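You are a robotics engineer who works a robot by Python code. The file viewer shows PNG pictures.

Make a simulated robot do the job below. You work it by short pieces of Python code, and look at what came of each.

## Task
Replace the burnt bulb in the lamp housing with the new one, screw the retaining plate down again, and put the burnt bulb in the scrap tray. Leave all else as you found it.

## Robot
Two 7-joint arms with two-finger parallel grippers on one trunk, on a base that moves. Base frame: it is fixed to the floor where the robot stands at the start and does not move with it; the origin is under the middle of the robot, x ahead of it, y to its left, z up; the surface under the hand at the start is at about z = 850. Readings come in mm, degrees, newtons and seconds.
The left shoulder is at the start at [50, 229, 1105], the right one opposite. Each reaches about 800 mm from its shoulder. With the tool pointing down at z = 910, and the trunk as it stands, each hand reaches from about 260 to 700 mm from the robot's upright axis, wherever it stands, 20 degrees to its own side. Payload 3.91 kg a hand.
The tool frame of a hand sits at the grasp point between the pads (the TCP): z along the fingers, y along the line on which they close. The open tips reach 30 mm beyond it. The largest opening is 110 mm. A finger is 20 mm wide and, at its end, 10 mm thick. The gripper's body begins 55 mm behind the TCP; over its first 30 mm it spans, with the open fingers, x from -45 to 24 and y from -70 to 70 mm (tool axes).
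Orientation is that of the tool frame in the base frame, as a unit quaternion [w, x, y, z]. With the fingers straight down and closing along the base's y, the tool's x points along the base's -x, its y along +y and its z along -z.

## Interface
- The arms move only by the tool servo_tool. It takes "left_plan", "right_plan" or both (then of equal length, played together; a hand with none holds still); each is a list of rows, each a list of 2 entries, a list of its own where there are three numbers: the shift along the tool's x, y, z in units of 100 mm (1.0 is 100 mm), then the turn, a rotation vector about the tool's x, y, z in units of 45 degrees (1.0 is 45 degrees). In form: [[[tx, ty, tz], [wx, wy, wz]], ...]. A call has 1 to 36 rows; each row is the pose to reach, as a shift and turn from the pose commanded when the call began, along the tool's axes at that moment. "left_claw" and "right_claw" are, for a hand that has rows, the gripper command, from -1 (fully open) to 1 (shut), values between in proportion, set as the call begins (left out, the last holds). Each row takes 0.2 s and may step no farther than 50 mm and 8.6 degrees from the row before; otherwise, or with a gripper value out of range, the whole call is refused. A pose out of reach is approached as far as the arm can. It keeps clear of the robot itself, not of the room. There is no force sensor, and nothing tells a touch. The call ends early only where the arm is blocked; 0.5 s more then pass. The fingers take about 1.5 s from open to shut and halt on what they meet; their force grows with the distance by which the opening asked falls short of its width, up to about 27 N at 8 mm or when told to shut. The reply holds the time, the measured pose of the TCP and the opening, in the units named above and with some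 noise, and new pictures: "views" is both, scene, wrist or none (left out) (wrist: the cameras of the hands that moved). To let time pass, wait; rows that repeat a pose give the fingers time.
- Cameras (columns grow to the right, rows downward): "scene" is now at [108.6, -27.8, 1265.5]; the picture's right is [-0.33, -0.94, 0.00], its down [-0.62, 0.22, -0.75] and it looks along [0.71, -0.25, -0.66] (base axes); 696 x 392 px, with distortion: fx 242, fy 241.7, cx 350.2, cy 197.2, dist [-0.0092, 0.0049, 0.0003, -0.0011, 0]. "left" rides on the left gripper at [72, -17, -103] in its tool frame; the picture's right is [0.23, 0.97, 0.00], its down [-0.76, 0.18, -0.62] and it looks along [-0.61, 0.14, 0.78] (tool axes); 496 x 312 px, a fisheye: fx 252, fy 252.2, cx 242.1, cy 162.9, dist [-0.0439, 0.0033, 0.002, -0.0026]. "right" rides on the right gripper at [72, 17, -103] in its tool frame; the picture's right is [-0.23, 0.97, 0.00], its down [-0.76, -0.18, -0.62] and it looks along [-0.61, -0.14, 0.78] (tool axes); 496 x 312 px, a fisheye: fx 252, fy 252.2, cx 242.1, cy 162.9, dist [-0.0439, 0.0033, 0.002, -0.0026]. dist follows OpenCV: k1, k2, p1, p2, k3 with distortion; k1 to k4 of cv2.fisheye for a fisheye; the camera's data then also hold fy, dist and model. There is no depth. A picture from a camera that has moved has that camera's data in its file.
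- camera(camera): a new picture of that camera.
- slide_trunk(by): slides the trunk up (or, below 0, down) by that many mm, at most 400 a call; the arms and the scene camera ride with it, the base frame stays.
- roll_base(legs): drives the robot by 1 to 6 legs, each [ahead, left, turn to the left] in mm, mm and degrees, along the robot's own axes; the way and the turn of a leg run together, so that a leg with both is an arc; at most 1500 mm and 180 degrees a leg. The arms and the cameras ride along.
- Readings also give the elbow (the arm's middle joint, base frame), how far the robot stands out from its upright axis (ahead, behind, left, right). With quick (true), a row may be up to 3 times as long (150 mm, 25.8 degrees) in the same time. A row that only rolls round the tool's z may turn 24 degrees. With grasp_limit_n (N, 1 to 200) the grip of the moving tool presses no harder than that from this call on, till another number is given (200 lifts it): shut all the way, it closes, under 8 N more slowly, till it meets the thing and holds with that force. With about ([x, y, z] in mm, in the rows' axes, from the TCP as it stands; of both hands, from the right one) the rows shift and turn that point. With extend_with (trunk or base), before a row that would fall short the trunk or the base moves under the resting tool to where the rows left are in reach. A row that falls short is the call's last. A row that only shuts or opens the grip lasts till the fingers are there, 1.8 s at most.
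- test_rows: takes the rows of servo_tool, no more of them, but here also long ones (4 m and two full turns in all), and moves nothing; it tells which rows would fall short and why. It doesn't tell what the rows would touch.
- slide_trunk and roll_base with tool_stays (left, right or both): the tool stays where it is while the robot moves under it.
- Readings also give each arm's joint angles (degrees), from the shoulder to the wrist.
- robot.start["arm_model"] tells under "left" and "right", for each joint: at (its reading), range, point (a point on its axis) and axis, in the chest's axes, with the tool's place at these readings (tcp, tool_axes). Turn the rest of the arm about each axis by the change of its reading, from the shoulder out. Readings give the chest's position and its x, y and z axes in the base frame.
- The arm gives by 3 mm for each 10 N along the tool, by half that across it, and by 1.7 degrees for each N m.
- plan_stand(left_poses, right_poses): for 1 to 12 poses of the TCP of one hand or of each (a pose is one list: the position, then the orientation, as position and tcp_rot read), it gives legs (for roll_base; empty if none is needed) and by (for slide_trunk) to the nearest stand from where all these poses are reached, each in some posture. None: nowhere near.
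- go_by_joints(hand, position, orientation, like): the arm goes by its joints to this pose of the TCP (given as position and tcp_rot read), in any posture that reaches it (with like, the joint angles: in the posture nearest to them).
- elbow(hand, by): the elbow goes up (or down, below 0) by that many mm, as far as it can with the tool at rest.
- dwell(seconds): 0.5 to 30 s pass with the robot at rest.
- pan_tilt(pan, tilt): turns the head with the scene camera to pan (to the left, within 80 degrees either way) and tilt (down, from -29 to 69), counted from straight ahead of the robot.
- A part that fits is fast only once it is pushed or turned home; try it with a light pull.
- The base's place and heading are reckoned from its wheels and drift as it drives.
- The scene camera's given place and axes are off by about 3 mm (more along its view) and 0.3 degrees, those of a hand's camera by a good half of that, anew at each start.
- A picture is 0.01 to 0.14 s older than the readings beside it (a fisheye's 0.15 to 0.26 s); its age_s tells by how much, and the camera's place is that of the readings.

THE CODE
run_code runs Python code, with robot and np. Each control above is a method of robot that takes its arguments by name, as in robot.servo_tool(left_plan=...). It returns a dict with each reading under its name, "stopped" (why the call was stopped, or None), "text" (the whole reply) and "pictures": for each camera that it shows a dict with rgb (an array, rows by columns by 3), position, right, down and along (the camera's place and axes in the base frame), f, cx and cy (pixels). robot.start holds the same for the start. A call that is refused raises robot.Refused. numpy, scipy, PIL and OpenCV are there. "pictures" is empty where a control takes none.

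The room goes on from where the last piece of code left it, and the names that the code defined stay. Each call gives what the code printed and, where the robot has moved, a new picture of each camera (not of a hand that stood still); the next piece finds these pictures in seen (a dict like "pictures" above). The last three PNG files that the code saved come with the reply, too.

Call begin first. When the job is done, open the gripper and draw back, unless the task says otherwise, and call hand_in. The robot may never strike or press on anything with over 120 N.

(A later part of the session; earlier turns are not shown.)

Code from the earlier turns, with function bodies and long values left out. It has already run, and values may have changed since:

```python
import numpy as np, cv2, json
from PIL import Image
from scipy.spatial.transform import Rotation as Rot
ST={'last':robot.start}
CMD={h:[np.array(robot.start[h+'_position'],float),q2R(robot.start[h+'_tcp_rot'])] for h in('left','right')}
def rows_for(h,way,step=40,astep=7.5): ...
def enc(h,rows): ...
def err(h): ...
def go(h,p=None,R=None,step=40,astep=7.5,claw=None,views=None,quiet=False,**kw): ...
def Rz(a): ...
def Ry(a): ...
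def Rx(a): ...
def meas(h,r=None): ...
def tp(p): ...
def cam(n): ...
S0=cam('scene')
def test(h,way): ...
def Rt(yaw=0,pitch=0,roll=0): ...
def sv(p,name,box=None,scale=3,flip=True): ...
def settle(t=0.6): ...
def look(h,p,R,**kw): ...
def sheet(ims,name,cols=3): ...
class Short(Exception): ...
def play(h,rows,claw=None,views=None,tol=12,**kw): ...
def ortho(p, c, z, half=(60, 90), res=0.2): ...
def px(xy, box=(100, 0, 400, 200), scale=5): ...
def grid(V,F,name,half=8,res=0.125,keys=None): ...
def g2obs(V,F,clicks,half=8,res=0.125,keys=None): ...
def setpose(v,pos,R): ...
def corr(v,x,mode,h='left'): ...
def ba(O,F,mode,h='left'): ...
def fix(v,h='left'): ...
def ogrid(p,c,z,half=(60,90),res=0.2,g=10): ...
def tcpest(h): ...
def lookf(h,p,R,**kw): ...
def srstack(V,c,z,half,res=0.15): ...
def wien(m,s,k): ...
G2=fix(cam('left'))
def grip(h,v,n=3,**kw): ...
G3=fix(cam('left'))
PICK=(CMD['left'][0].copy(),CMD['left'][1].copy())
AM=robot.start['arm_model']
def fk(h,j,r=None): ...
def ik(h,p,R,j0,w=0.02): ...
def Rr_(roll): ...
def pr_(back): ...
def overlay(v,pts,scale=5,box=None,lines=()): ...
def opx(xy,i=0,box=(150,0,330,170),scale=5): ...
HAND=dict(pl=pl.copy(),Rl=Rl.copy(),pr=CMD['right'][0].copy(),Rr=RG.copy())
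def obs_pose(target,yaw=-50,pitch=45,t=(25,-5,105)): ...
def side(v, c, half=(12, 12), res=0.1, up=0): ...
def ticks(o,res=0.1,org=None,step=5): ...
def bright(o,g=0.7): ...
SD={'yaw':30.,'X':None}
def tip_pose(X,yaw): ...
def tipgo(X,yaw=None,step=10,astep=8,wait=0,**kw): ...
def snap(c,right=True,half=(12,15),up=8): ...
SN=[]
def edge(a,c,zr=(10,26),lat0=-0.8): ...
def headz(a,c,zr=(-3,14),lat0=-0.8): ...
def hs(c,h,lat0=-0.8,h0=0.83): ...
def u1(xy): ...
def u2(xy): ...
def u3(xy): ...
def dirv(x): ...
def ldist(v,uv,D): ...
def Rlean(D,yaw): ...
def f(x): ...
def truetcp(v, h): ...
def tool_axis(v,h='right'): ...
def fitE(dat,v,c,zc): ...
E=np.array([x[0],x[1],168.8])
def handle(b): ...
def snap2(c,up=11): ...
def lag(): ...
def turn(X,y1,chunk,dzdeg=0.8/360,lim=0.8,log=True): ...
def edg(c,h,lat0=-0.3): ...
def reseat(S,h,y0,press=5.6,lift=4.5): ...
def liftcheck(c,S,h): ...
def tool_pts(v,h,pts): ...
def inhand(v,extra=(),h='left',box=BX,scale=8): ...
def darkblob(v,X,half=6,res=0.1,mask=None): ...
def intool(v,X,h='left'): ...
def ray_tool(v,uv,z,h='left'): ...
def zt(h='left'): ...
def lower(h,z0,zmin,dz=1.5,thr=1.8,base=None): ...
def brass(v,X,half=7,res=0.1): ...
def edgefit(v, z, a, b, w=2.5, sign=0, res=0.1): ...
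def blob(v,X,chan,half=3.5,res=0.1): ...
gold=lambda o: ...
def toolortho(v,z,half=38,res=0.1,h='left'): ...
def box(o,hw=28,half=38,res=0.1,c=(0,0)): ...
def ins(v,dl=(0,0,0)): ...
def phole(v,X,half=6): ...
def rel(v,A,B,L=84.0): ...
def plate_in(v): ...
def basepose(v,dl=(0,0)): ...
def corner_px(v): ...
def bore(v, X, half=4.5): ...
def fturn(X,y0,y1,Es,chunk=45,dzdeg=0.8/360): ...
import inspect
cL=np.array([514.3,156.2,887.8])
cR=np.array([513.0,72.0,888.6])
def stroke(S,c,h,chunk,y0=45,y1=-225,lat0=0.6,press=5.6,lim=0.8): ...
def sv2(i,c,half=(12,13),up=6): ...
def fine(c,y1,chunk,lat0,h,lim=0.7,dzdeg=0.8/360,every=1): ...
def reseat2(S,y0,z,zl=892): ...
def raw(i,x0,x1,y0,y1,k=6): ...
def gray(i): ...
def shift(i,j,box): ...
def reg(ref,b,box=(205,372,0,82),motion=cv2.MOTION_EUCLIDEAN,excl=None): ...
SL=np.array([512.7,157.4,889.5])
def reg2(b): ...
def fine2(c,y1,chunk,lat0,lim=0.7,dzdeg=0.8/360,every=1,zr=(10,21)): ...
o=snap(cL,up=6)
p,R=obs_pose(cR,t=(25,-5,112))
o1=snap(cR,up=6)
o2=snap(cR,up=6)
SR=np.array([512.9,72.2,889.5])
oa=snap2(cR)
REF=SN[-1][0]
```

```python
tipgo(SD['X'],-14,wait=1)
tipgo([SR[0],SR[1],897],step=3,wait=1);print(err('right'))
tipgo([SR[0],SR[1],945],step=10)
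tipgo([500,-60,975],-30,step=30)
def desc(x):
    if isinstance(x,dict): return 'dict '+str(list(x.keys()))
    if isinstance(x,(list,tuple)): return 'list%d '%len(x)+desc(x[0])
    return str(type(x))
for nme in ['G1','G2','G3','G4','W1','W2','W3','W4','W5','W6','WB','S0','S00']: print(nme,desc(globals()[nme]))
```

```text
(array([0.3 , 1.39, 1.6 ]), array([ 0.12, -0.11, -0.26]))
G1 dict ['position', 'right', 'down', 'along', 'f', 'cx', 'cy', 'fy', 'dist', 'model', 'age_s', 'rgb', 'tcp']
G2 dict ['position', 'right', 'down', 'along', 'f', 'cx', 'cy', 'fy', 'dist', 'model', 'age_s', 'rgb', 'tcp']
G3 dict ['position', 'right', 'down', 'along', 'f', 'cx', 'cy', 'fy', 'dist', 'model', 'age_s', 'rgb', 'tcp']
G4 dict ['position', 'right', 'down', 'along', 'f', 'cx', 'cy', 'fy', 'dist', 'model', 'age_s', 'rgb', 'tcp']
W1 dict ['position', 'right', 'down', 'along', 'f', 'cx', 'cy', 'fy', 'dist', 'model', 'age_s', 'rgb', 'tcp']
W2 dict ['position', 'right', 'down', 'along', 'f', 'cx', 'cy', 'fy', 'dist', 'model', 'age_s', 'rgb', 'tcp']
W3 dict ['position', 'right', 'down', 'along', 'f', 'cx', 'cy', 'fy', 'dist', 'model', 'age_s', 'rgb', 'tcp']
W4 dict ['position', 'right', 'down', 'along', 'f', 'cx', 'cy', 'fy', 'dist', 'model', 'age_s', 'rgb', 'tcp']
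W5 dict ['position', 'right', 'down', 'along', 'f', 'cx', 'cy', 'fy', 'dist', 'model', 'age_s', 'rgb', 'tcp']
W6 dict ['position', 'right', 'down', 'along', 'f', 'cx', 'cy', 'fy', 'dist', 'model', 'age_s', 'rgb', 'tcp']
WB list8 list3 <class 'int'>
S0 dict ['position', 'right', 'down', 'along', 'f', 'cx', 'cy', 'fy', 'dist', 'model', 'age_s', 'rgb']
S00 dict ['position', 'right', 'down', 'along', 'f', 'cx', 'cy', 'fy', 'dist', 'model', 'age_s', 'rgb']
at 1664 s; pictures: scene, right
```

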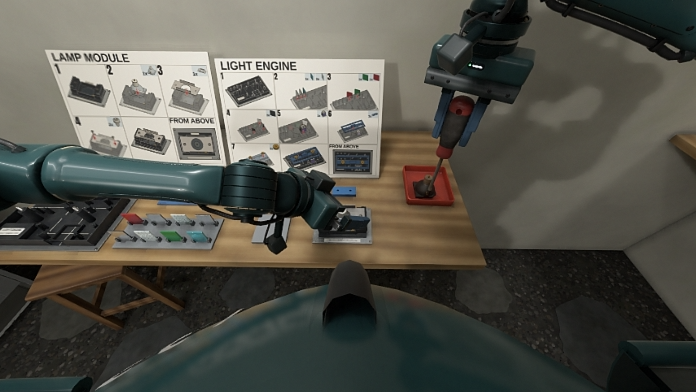

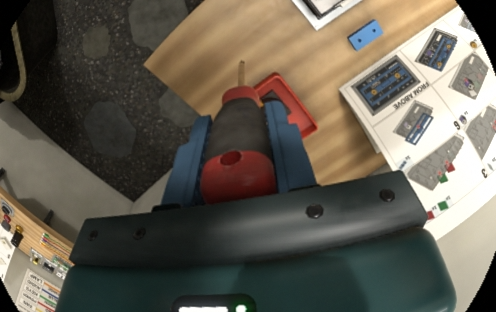

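```python
def lab(v,t,k=1.3):
    o=cv2.resize(v['rgb'],None,fx=k,fy=k,interpolation=cv2.INTER_CUBIC);cv2.putText(o,t,(10,30),0,0.8,(255,255,0),2);return o
sheet([lab(globals()[n_],n_) for n_ in ['G1','G2','G3','G4','W1','W3','W4','W5','W6']],'s1.png',3)
Image.fromarray(cv2.resize(S0['rgb'],None,fx=2,fy=2,interpolation=cv2.INTER_CUBIC)).save('s2.png')
pl,Rl,pr,Rr=HAND['pl'],HAND['Rl'],HAND['pr'],HAND['Rr']
print('right in left frame',Rl.T@(pr-pl),'\n',np.round(Rl.T@Rr,2))
print('tip in left frame',Rl.T@(pr+Rr@E-pl))
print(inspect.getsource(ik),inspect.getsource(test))
print(ST['last']['right_joint angles'],ST['last']['left_joint angles'])
```

```text
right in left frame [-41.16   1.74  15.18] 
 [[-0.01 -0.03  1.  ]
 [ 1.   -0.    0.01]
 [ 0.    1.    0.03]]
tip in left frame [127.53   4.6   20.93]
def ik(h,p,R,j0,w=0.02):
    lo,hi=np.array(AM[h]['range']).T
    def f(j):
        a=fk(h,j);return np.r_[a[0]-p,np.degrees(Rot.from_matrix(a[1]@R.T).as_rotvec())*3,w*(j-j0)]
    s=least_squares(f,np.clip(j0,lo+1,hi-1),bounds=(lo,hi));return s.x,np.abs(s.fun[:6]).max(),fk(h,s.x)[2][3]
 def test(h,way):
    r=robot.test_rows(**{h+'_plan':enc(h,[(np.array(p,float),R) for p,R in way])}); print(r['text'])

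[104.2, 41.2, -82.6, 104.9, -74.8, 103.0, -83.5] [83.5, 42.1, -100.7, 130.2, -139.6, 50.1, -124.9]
at 1664 s; pictures: s1.png, s2.png
```

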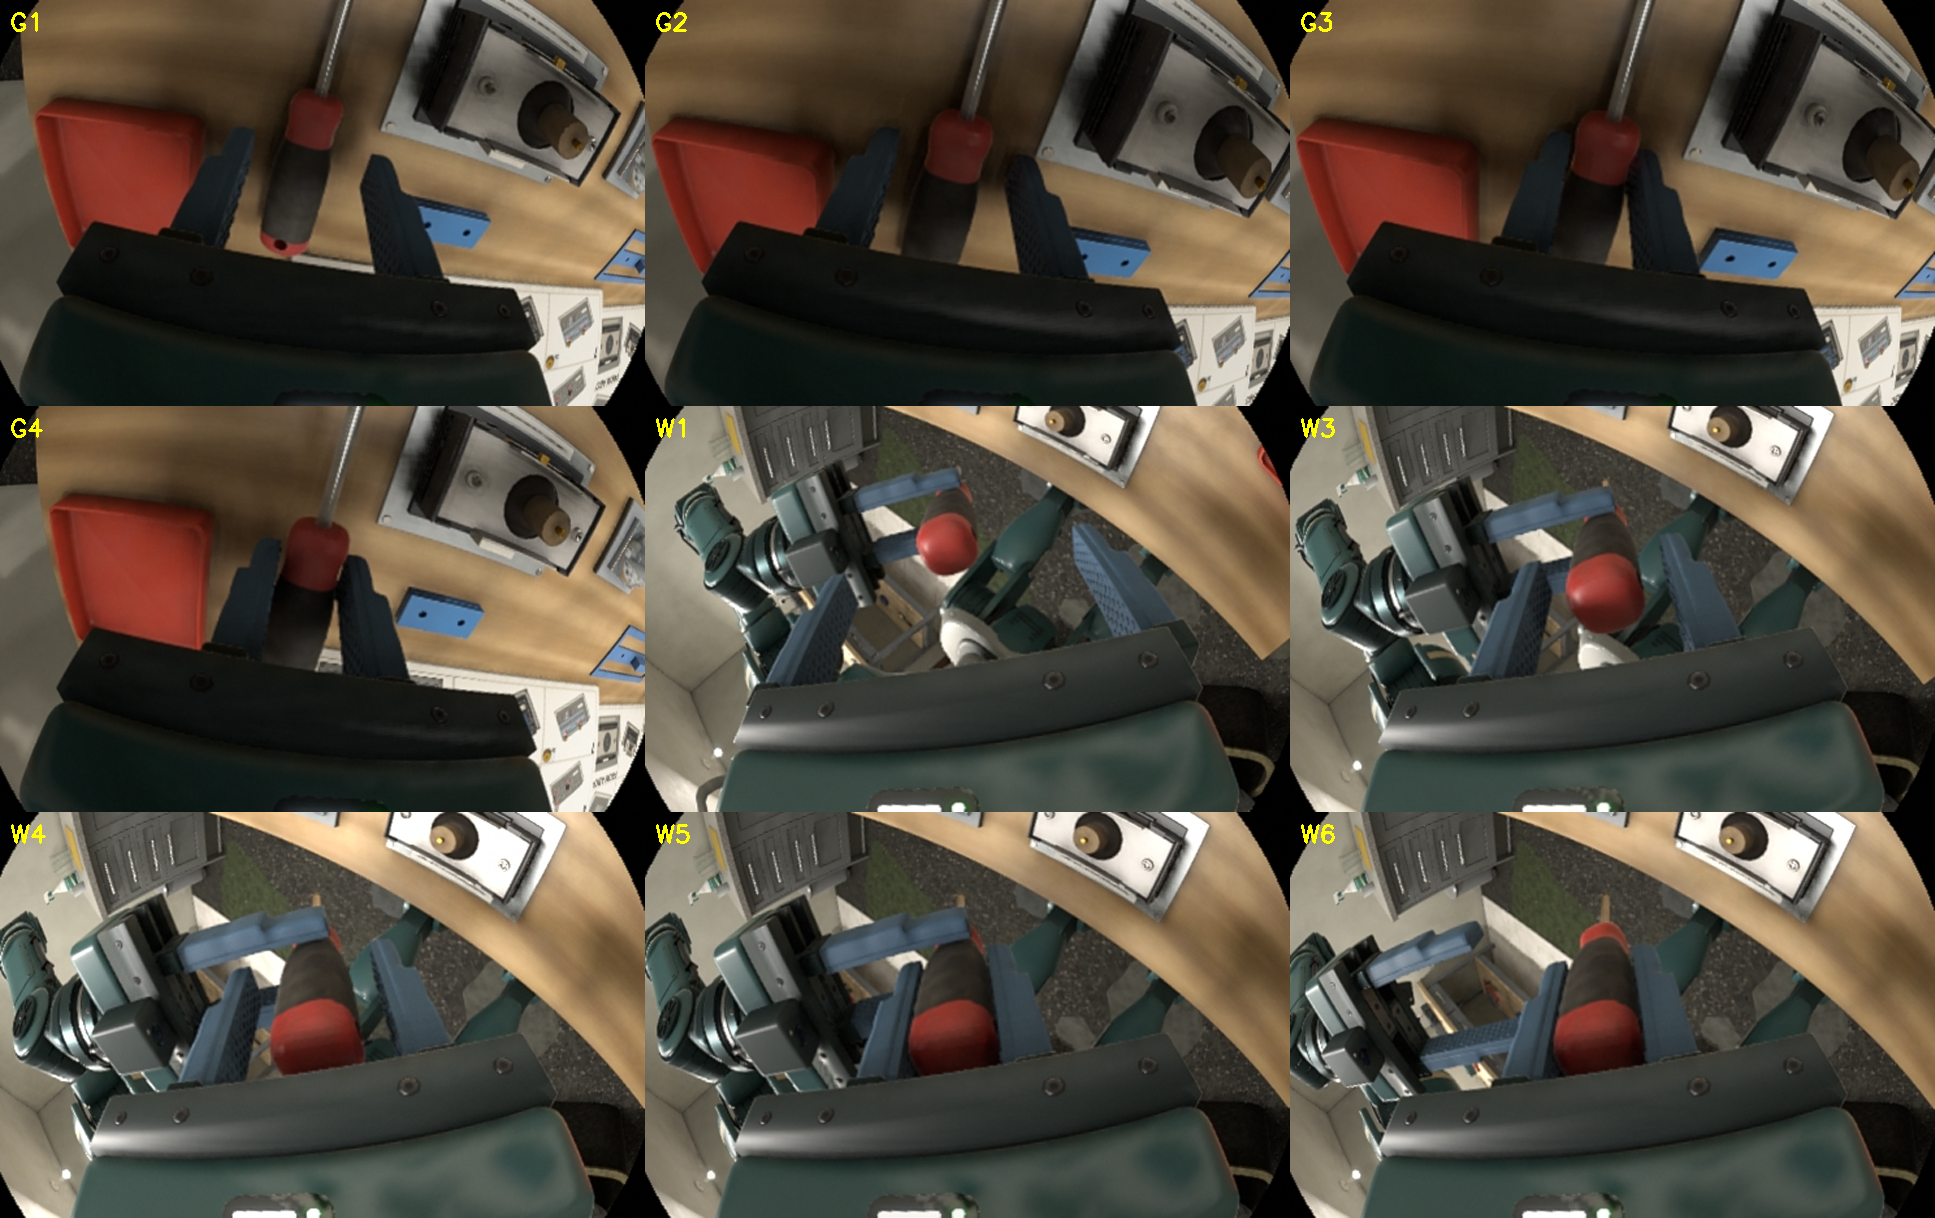

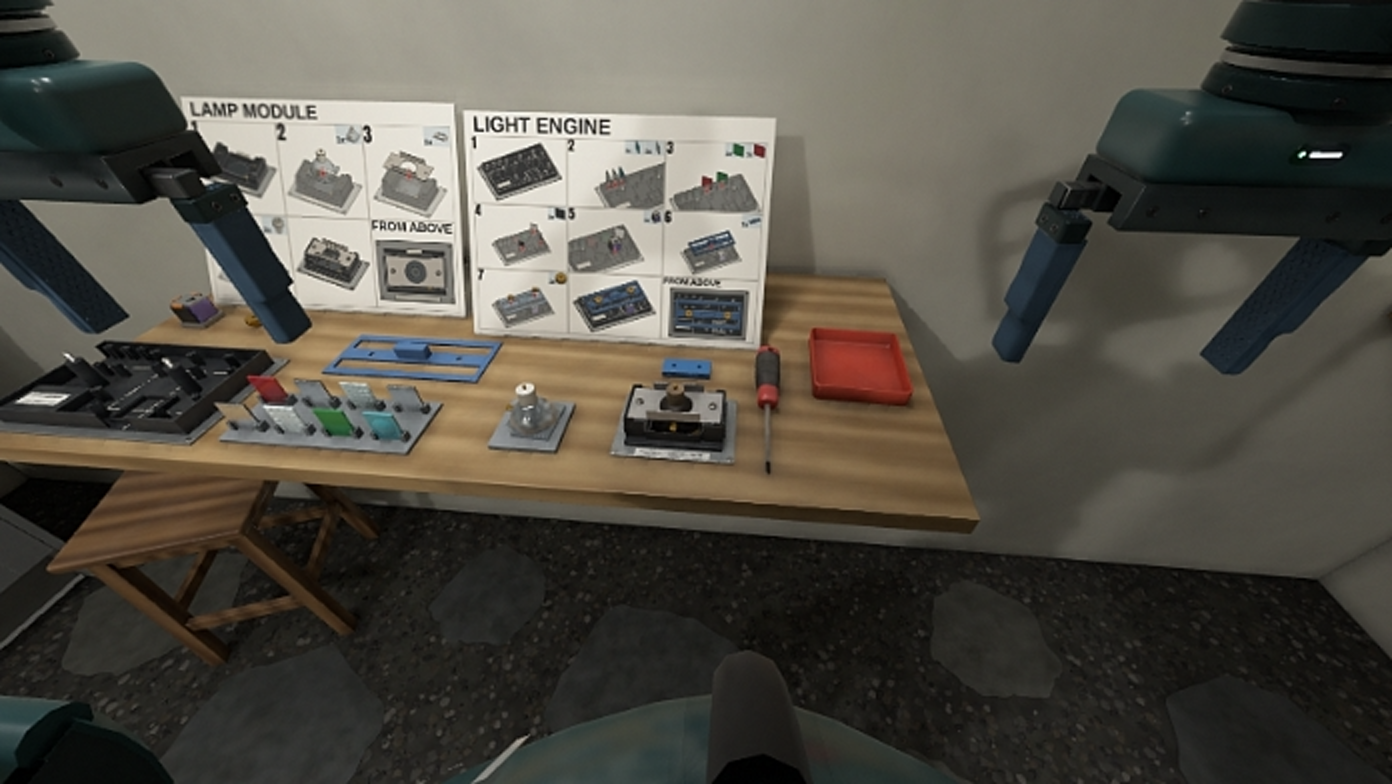

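```python
pl=HAND['pl'].copy();Rl=Rt(-65,45)
Rrel=Rot.from_rotvec([0,-0.03,0]).as_matrix()@np.array([[0,0,1.],[0,-1,0],[1,0,0]])
print(np.round(Rrel,3))
Rr2=Rl@Rrel;pr2=pl+Rl@np.array([-46,1.7,14.5])
print(pr2,np.round(Rr2,2),'tip',pr2+Rr2@E,'tip in left',Rl.T@(pr2+Rr2@E-pl))
jr=np.array(ST['last']['right_joint angles']);jl=np.array(ST['last']['left_joint angles'])
print(np.round(AM['right']['range']))
print('left',ik('left',pl,Rl,jl),ik('left',pl-Rl[:,2]*60,Rl,jl))
for d7 in (0,100,200): print('right',ik('right',pr2,Rr2,jr+[0,0,0,0,0,0,d7]))
print('old',ik('right',HAND['pr'],HAND['Rr'],jr+[0,0,0,0,0,0,125]))
print(Rt(-245,45))
```

```text
[[-0.03  0.    1.  ]
 [ 0.   -1.    0.  ]
 [ 1.    0.    0.03]]
[ 479.62   91.95 1062.27] [[ 0.31 -0.91 -0.29]
 [-0.66 -0.42  0.62]
 [-0.69  0.   -0.73]] tip [430.36 195.46 938.36] tip in left [122.68   0.8   21.07]
[[ -66.  170.]
 [ -23.  147.]
 [-147.  147.]
 [   2.  144.]
 [-164.  164.]
 [-115.  115.]
 [-172.  172.]]
left (array([  92.5 ,   48.32,  -97.82,  131.28, -111.49,   42.4 , -153.05]), np.float64(0.013930064753093743), array([ 346.45,  545.54, 1204.4 ])) (array([  93.65,   58.2 ,  -89.36,  136.64,  -98.78,   47.68, -161.73]), np.float64(0.01686755843684829), array([ 305.51,  580.05, 1209.22]))
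right (array([ 131.05,   13.65, -147.  ,  100.73, -164.  ,  -46.66, -110.06]), np.float64(4.672584591468649), array([ 366.9 , -193.31, 1384.33]))
right (array([ 96.51,  34.47, -97.78, 100.39, -48.22,  59.58, 118.47]), np.float64(0.017403815309436643), array([ 392.28, -289.84, 1224.99]))
right (array([ 80.83,  33.95, -77.65, 100.39, -62.57,  70.61, 126.84]), np.float64(0.0034819748689968984), array([ 392.2 , -287.65, 1158.93]))
old (array([ 78.82,  33.57, -75.86, 100.88, -64.66,  70.86,  37.84]), np.float64(0.0049707980139923145), array([ 391.73, -286.01, 1150.05]))
[[ 0.3  -0.91 -0.3 ]
 [-0.64 -0.42  0.64]
 [-0.71  0.   -0.71]]
at 1664 s; pictures: none, as the robot has not moved
```

```python
go('left',[470,135,1030],Rt(-50,45),claw=0.0,grasp_limit_n=200)
go('left',pl-Rl[:,2]*60,Rl)
for y in (-110,-190,-245): go('right',[520,-40,1160],Rt(y),astep=8)
SD['yaw']=-245
go('right',pr2-Rr2[:,2]*160,Rr2,astep=6)
```

```text
left at [ 469.98  133.39 1031.1 ] err [-0.02 -1.61  1.1 ] [ 0.   -0.14  0.11] open 54.6 j [90.0, 45.7, -97.8, 134.5, -130.1, 51.9, -127.3]
left at [ 441.6   168.39 1082.2 ] err [-0.47 -0.06 -0.23] [-0.02 -0.42  0.2 ] open 54.6 j [100.6, 58.2, -97.1, 137.2, -98.8, 43.9, -160.4]
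right at [ 519.29  -37.65 1162.5 ] err [-0.71  2.35  2.5 ] [0.   0.   0.05] open 31.5 j [111.6, 35.7, -90.0, 97.8, -70.8, 99.9, -6.1]
right at [ 520.67  -39.91 1161.7 ] err [0.67 0.09 1.7 ] [0.11 0.01 0.13] open 31.5 j [117.1, 35.4, -97.5, 97.7, -67.0, 95.4, 72.0]
right at [ 520.5   -40.61 1161.2 ] err [ 0.5  -0.61  1.2 ] [ 0.21 -0.09 -0.06] open 31.5 j [122.0, 34.7, -104.2, 97.9, -63.7, 91.3, 125.4]
right at [ 527.71   -7.21 1180.1 ] err [1.73 0.26 1.35] [-0.03 -0.26 -0.07] open 31.5 j [106.2, 42.0, -91.8, 87.2, -38.4, 82.9, 111.9]
at 1675 s; pictures: scene, right, left
```

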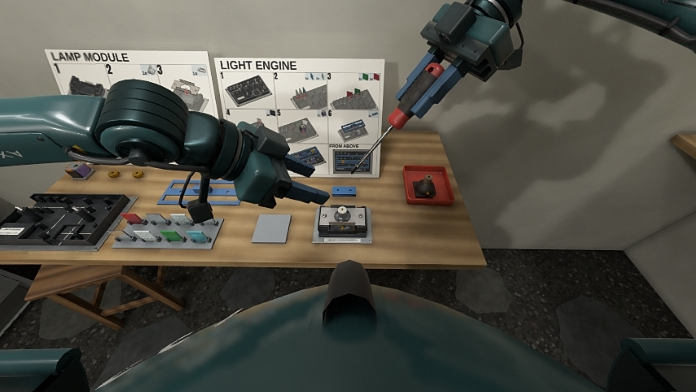

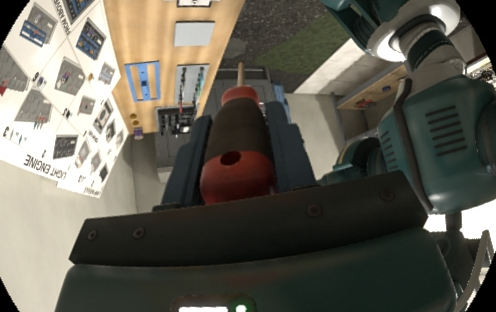

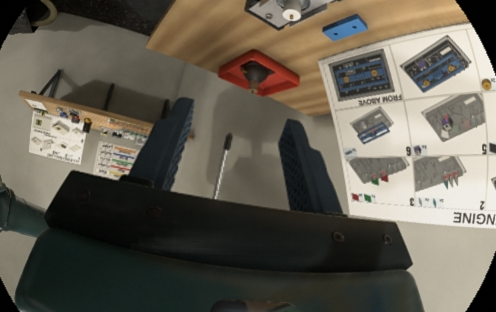

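```python
go('right',pr2,Rr2,step=20)
go('left',pl-Rl[:,2]*28,Rl,step=10);settle()
K1=fix(cam('left'));K1r=fix(cam('right'),'right');K1s=cam('scene')
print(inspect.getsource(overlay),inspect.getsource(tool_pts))
pL,RL=truetcp(K1,'left');pR,RR=truetcp(K1r,'right')
print('right in left',RL.T@(pR-pL),'tip',RL.T@(pR+RR@E-pL))
axl=[pL+RL@np.array([x_,0,17+28+0.03*x_]) for x_ in (-46,-16,-10,0,10,30,60)]
sheet([overlay(K1,axl,3,(120,0,380,240)),cv2.resize(K1s['rgb'][90:290,250:470],None,fx=3.6,fy=3.6,interpolation=cv2.INTER_CUBIC)],'s1.png',2)
```

```text
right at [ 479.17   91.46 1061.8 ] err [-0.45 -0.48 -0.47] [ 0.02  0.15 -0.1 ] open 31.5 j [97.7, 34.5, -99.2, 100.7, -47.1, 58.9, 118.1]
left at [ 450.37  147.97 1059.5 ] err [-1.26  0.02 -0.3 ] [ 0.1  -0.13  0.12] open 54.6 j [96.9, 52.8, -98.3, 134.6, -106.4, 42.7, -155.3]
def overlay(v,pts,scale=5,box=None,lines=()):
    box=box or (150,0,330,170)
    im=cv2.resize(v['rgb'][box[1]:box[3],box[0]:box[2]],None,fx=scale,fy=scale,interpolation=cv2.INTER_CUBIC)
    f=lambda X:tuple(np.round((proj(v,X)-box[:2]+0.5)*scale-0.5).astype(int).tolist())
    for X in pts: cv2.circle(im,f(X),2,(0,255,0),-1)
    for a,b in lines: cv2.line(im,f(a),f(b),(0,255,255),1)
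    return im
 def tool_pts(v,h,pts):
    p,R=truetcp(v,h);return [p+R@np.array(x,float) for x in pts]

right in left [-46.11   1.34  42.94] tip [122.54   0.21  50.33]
at 1679 s; pictures: scene, right, left, s1.png
```

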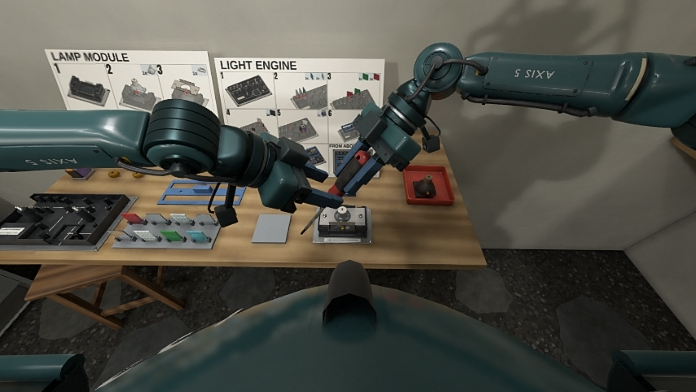

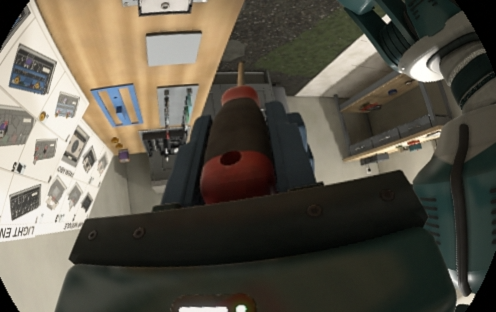

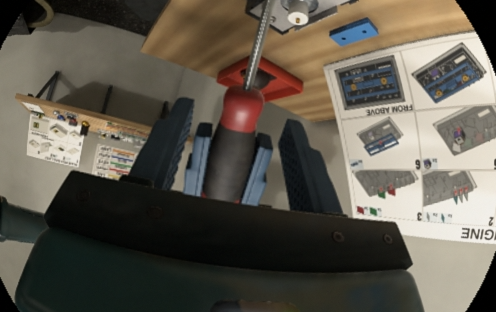

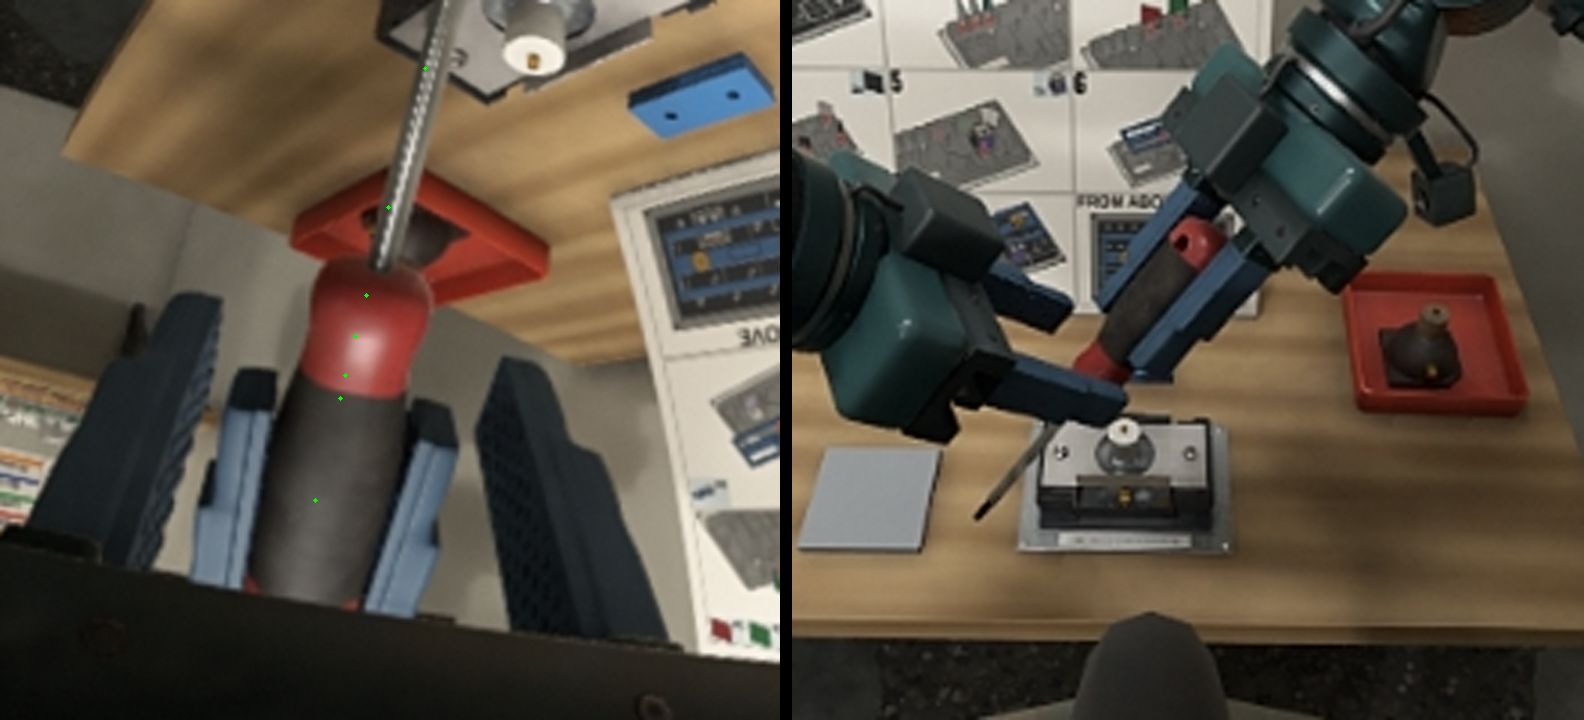

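```python
go('left',pl+Rl[:,1]*0.8,Rl,step=7);settle()
K2=fix(cam('left'));K2s=cam('scene')
def ovl(v,z0=17):
    return overlay(v,tool_pts(v,'left',[(x_,0,z0+0.03*x_) for x_ in (-46,-16,-10,0,10,30,60)]),3,(120,0,380,240))
sheet([ovl(K2),ovl(G2),cv2.resize(K2s['rgb'][110:260,270:440],None,fx=4.6,fy=4.6,interpolation=cv2.INTER_CUBIC)],'s1.png',3)
```

```text
left at [ 460.49  130.5  1040.2 ] err [-0.23  0.16  0.2 ] [ 0.1  -0.13  0.12] open 54.6 j [93.7, 48.2, -99.0, 131.7, -112.1, 42.0, -151.9]
at 1681 s; pictures: scene, left
```

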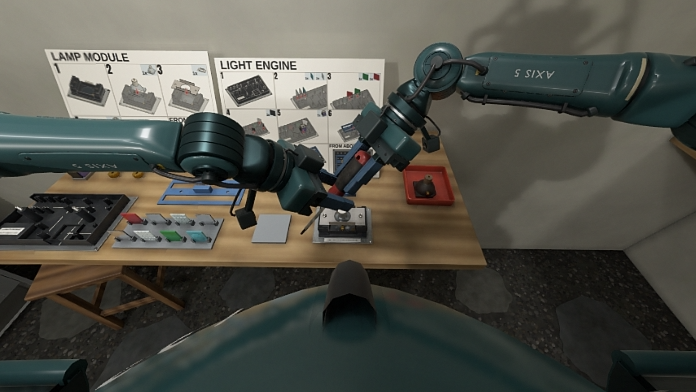

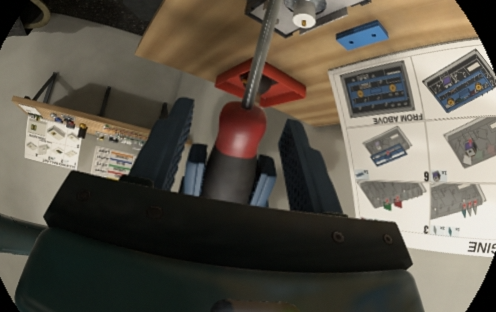

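```python
sheet([ovl(K2),ovl(G2),cv2.resize(K2s['rgb'][110:260,270:440],None,fx=4.6,fy=4.6,interpolation=cv2.INTER_CUBIC)],'k2.png',3)
```

```text
at 1681 s; pictures: none, as the robot has not moved
```

```python
import os
print(os.path.exists('k2.png'),os.getcwd())
print(Image.open('k2.png').size)
```

```text
True /workdir/runs/start0
(2346, 720)
at 1681 s; pictures: none, as the robot has not moved
```

```python
sheet([ovl(K2),ovl(G2)],'k3.png',2)
```

```text
at 1681 s; pictures: k3.png
```

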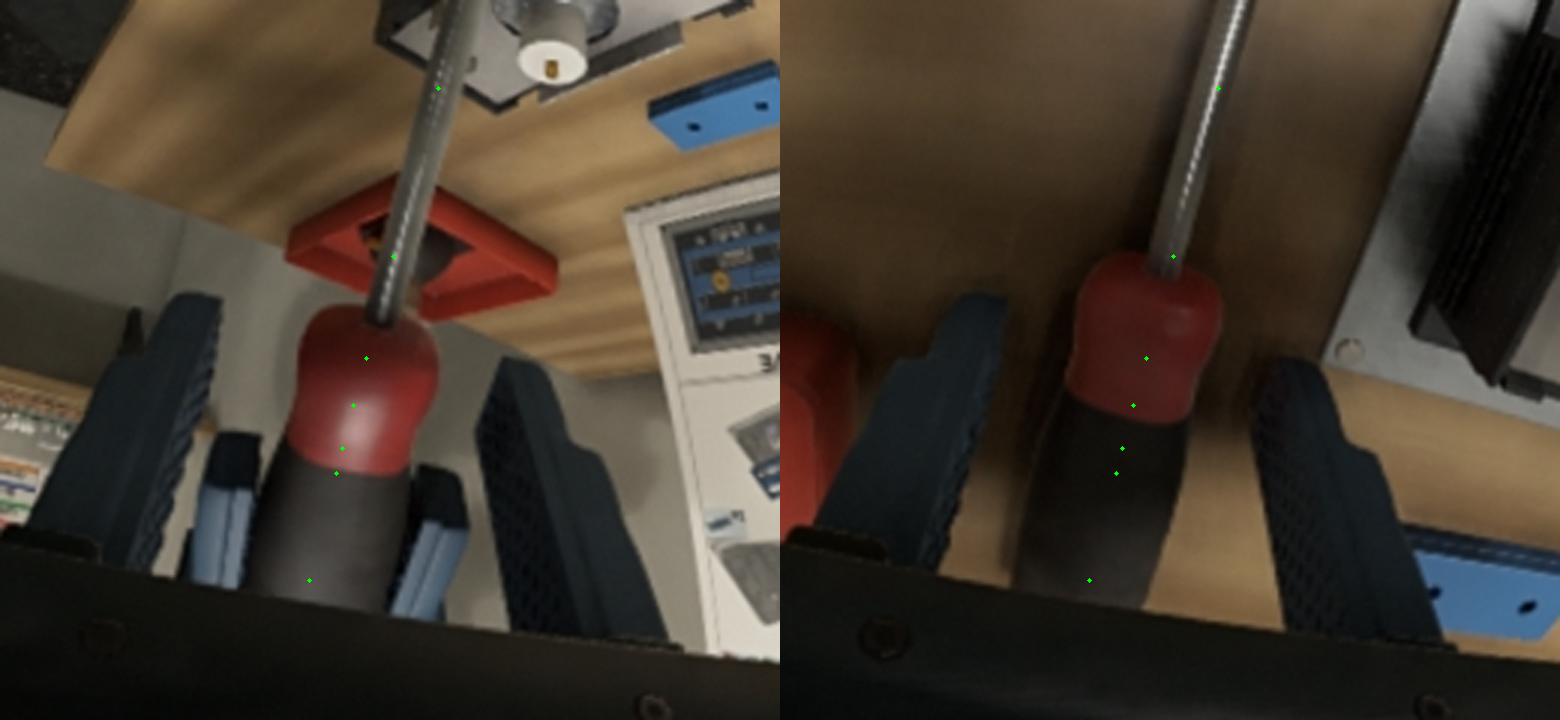

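```python
go('right',pr2+Rr2[:,2]*3+Rl[:,1]*(-0.5),Rr2,step=2)
grip('left',1,9,grasp_limit_n=200);settle()
K3=fix(cam('left'));print(err('left'),err('right'),ST['last']['right_opening'])
sheet([ovl(K3),ovl(G3)],'k3.png',2)
```

```text
right at [ 478.83   94.11 1061.1 ] err [0.53 0.51 1.01] [-0.08  0.19 -0.07] open 31.5 j [97.6, 34.1, -99.3, 100.7, -47.3, 58.6, 118.3]
left opening 25.8
(array([ 0.68, -0.57,  1.4 ]), array([ 0.2 , -0.28,  0.1 ])) (array([-0.81, -0.2 ,  0.31]), array([-0.25,  0.33,  0.09])) 31.5
at 1685 s; pictures: scene, right, left, k3.png
```

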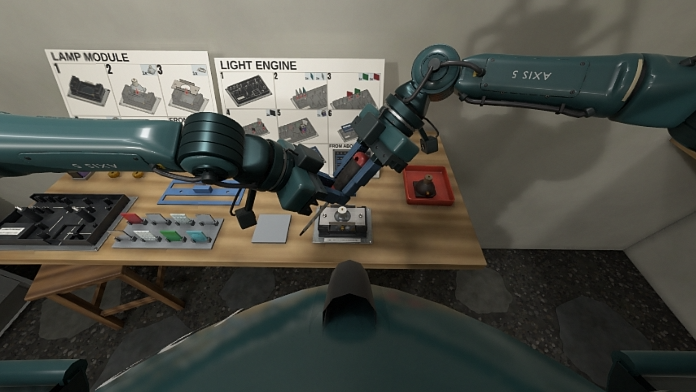

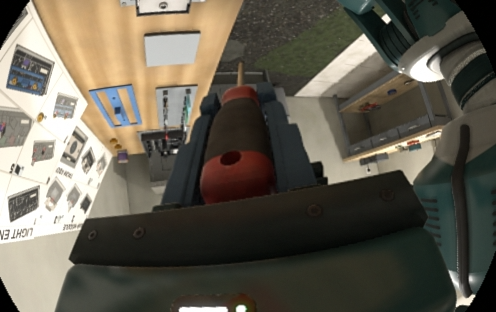

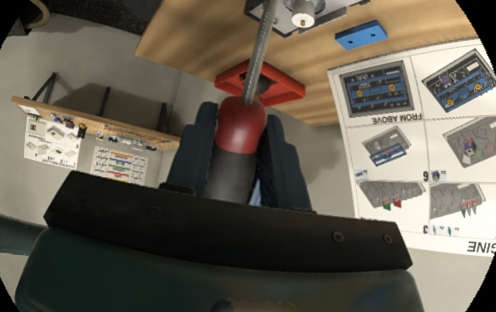

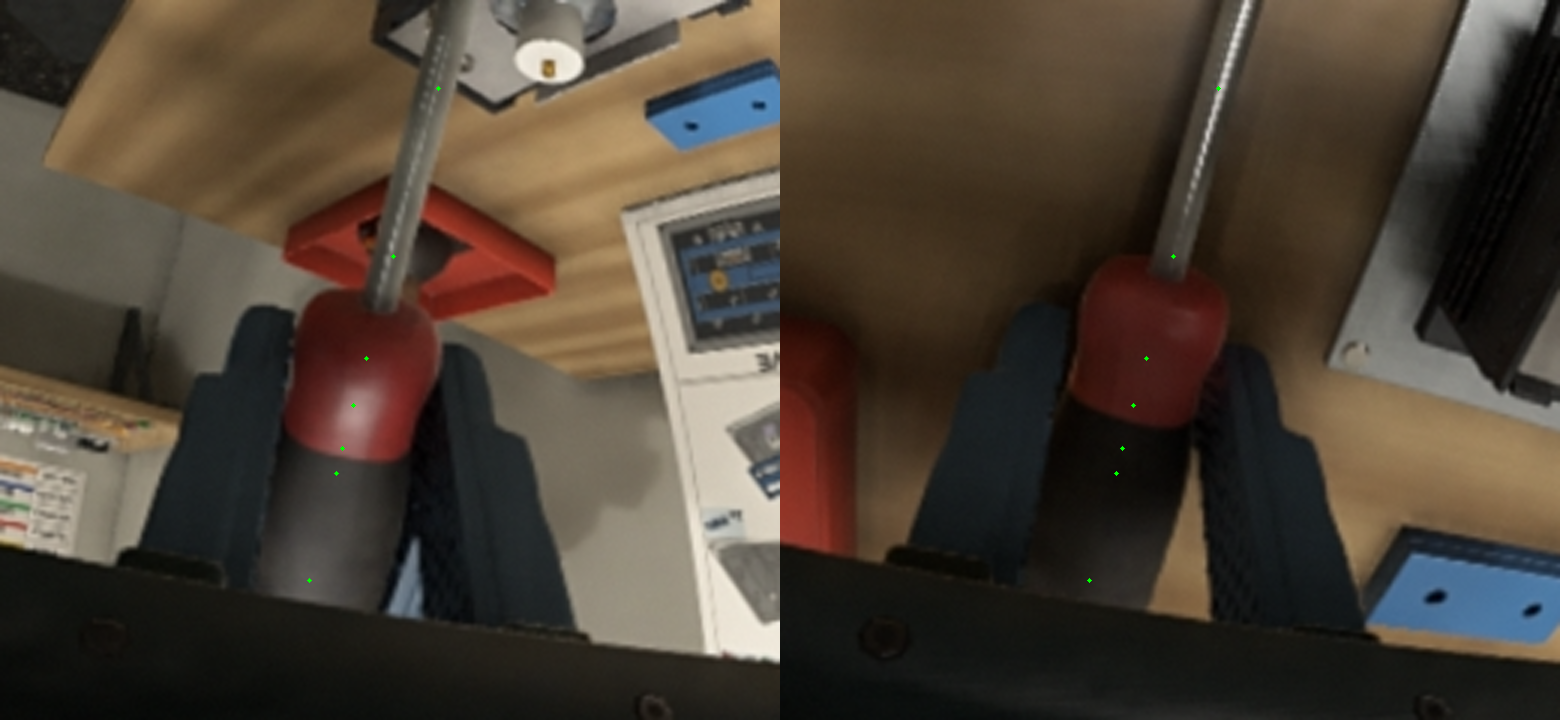

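```python
grip('right',0.0,6);settle()
K4=fix(cam('left'));print(ST['last']['left_opening'])
print('shift',np.abs(K4['rgb'][90:150,215:265].astype(int)-K3['rgb'][90:150,215:265]).mean())
sheet([ovl(K3),ovl(K4)],'k3.png',2)
```

```text
right opening 55.7
25.8
shift 2.3644444444444446
at 1687 s; pictures: scene, right, k3.png
```

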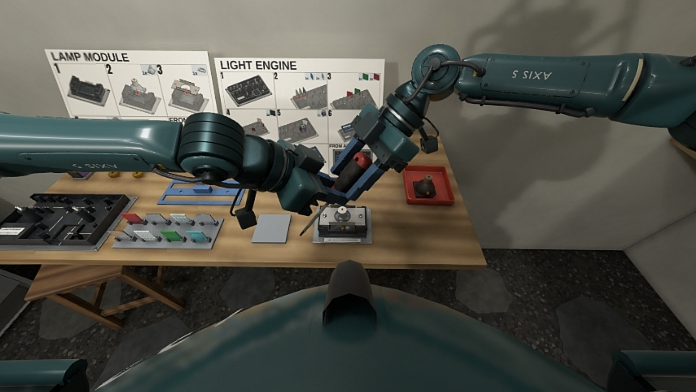

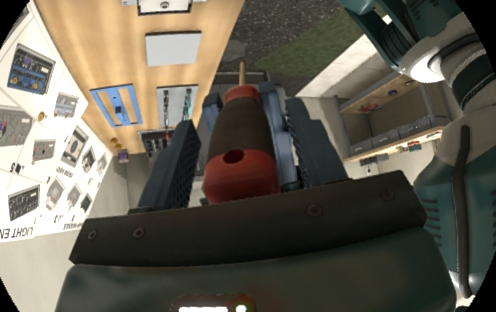

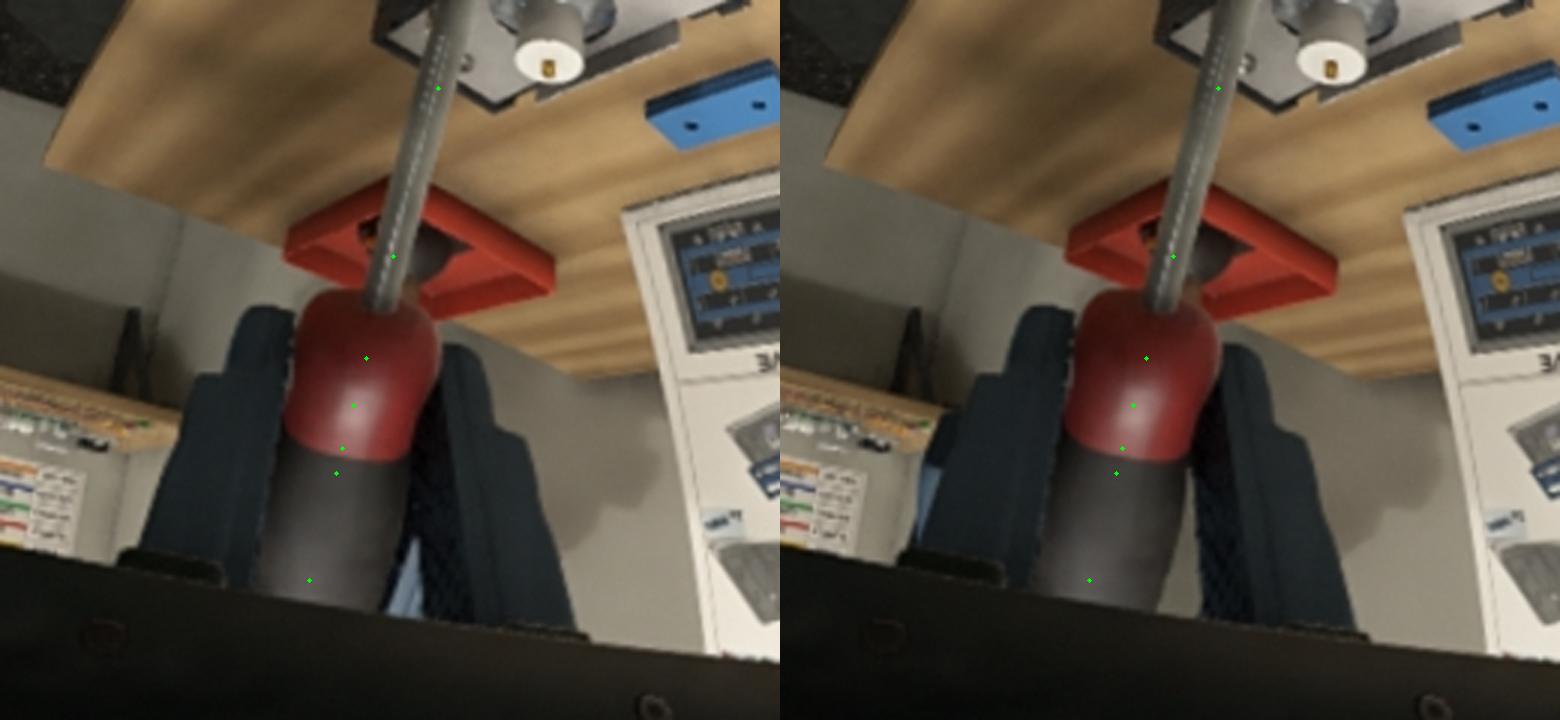

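```python
go('right',CMD['right'][0]-Rr2[:,2]*120,Rr2,step=15)
go('right',[490,-130,1150],Rt(-245,10))
go('right',[440,-260,1120],Rt(-140))
go('right',[420,-290,1100],Rt(-30),claw=-1);SD['yaw']=-30
go('left',[470,130,1040],Rt(-35,10),step=20,astep=5)
PL=PICK[0]+PICK[1][:,0]*7
go('left',[PL[0],PL[1],985],PICK[1],step=20,astep=5);settle()
K5=fix(cam('left'));print(ST['last']['left_opening'])
sheet([ovl(K4),ovl(K5)],'k3.png',2)
```

```text
right at [ 513.58   21.04 1150.1 ] err [0.51 2.   2.65] [-0.21  0.04  0.16] open 55.7 j [104.2, 40.9, -93.7, 92.1, -40.0, 76.3, 113.5]
right at [ 489.72 -129.41 1152.8 ] err [-0.28  0.59  2.8 ] [-0.02  0.01 -0.21] open 55.7 j [119.8, 54.8, -101.5, 104.7, -61.2, 94.1, 116.0]
right at [ 440.22 -257.93 1120.8 ] err [0.22 2.07 0.8 ] [ 0.08  0.31 -0.26] open 55.7 j [113.1, 77.7, -93.5, 116.1, -76.6, 105.1, 0.3]
right at [ 419.45 -289.87 1102.2 ] err [-0.55  0.13  2.2 ] [ 0.1  -0.12 -0.17] open 109.7 j [105.7, 85.5, -88.2, 119.0, -80.3, 104.6, -115.0]
left at [ 470.51  129.96 1039.  ] err [ 0.51 -0.04 -1.  ] [ 0.27 -0.26 -0.12] open 25.7 j [103.3, 25.8, -98.7, 114.6, -88.5, 76.7, -126.5]
left at [562.12   5.27 985.  ] err [-1.89 -0.87 -0.  ] [ 0.29 -0.05  0.06] open 25.8 j [94.2, -5.9, -101.7, 65.2, -83.8, 80.0, -110.8]
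25.7
at 1703 s; pictures: scene, right, left, k3.png
```

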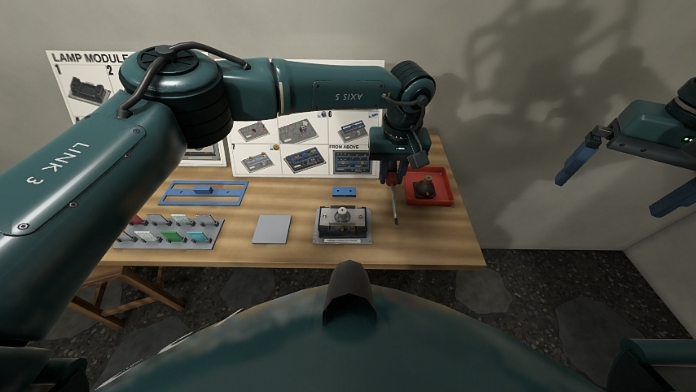

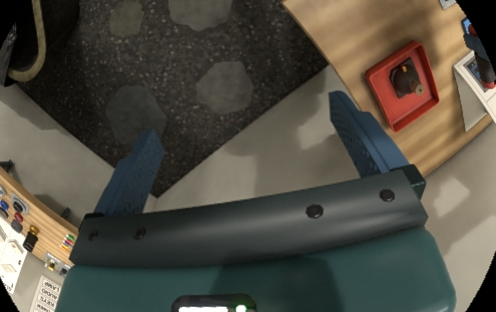

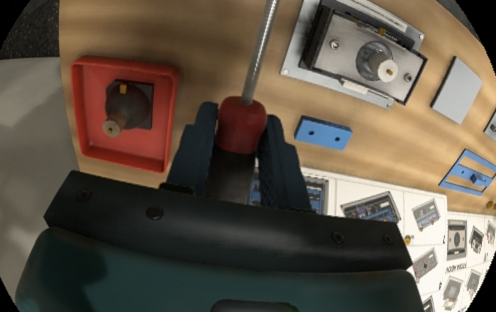

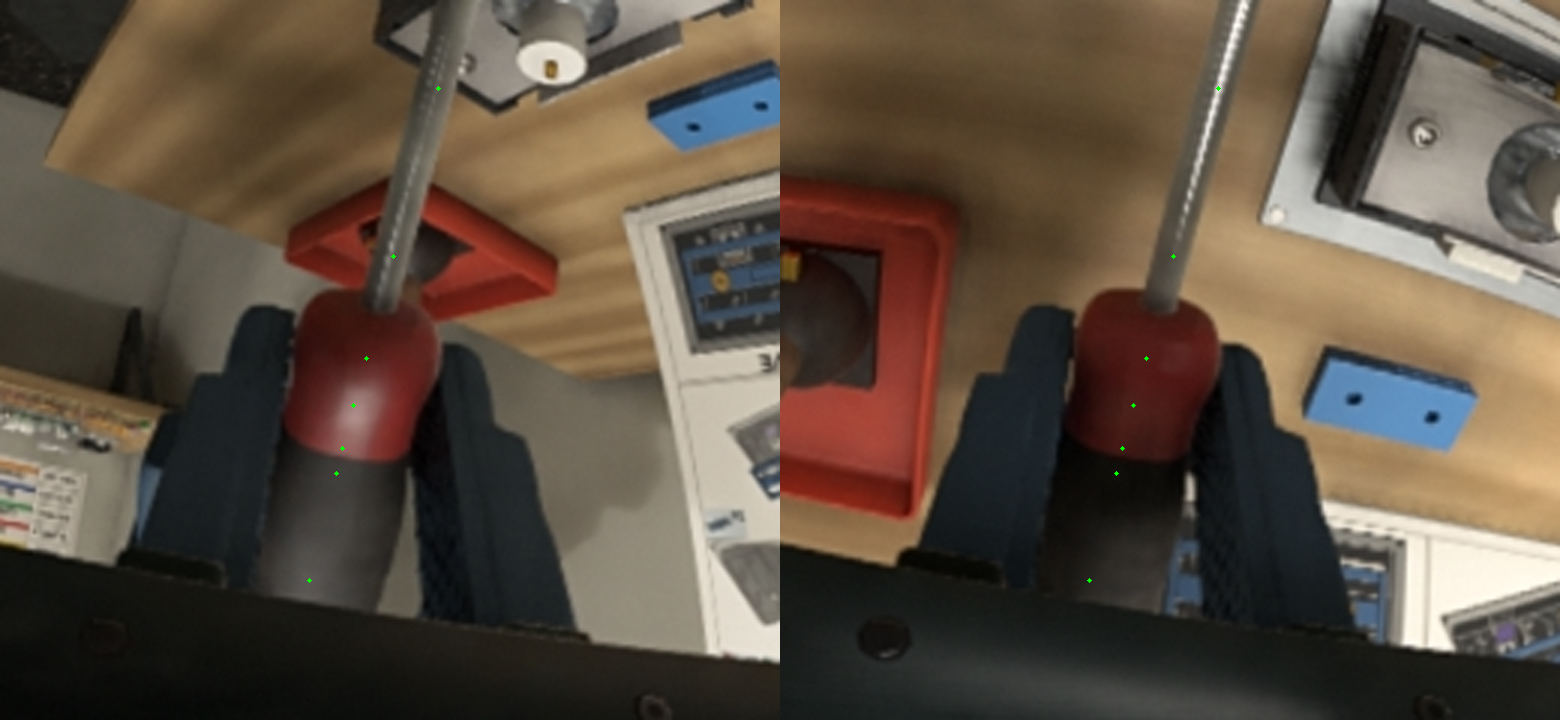

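```python
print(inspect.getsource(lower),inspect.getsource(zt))
print('pick true',truetcp(G3,'left')[0],'now',truetcp(K5,'left')[0],CMD['left'][0])
go('left',[PL[0]+1,PL[1],930],step=15)
go('left',[PL[0]+1,PL[1],892],step=8);settle()
K6=fix(cam('left'));print(truetcp(K6,'left')[0])
sheet([lab(K6,'now',1.6),lab(G3,'pick',1.6)],'k3.png',2)
```

```text
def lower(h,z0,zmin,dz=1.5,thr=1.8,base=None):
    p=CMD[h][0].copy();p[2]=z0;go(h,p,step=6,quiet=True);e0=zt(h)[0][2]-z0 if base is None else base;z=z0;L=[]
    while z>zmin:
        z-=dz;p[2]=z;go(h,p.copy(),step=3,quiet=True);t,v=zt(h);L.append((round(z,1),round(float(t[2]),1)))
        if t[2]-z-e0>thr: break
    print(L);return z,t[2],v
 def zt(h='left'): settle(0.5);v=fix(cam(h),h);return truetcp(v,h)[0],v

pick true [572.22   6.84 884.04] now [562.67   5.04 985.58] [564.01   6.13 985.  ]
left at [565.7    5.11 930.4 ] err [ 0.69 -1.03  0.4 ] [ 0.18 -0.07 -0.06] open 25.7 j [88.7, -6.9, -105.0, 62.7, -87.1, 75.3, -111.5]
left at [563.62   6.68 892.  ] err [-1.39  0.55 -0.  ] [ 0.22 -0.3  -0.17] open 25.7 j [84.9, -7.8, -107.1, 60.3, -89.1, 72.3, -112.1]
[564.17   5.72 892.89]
at 1706 s; pictures: scene, left, k3.png
```

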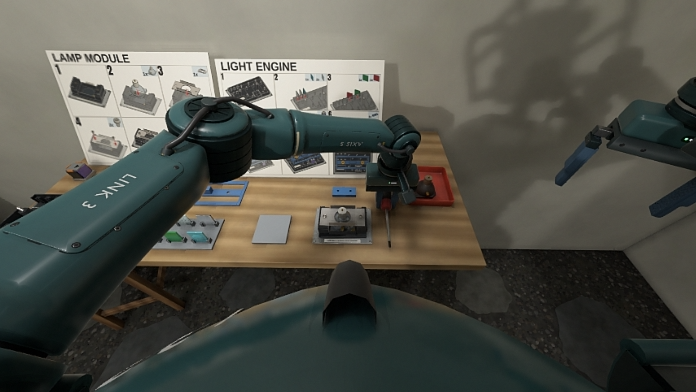

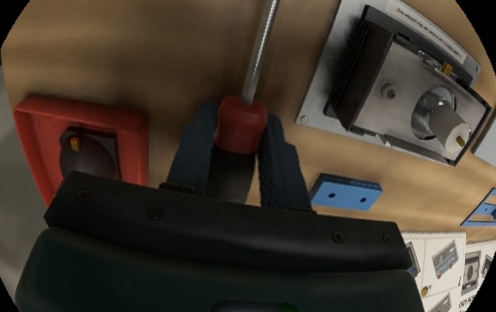

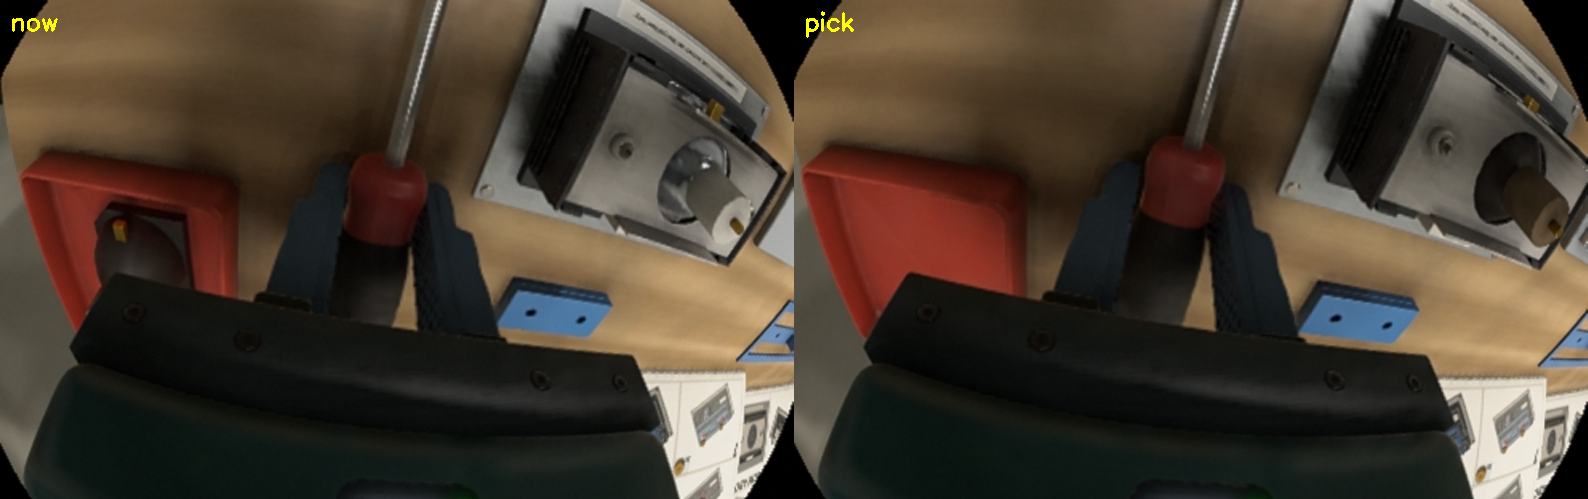

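```python
z,zt_,v=lower('left',889,878,dz=1.0,thr=1.6)
print(z,zt_,err('left'),ST['last']['left_opening'])
sheet([ovl(K6),ovl(v)],'k3.png',2)
```

```text
[(888.0, 889.2), (887.0, 889.4), (886.0, 887.6), (885.0, 885.7), (884.0, 885.6), (883.0, 885.6), (882.0, 883.0), (881.0, 883.1), (880.0, 882.0), (879.0, 881.7), (878.0, 881.7)]
878.0 881.6787878167273 (array([ 0.48, -0.46,  2.5 ]), array([ 0.06, -0.09, -0.06])) 25.7
at 1717 s; pictures: scene, left, k3.png
```

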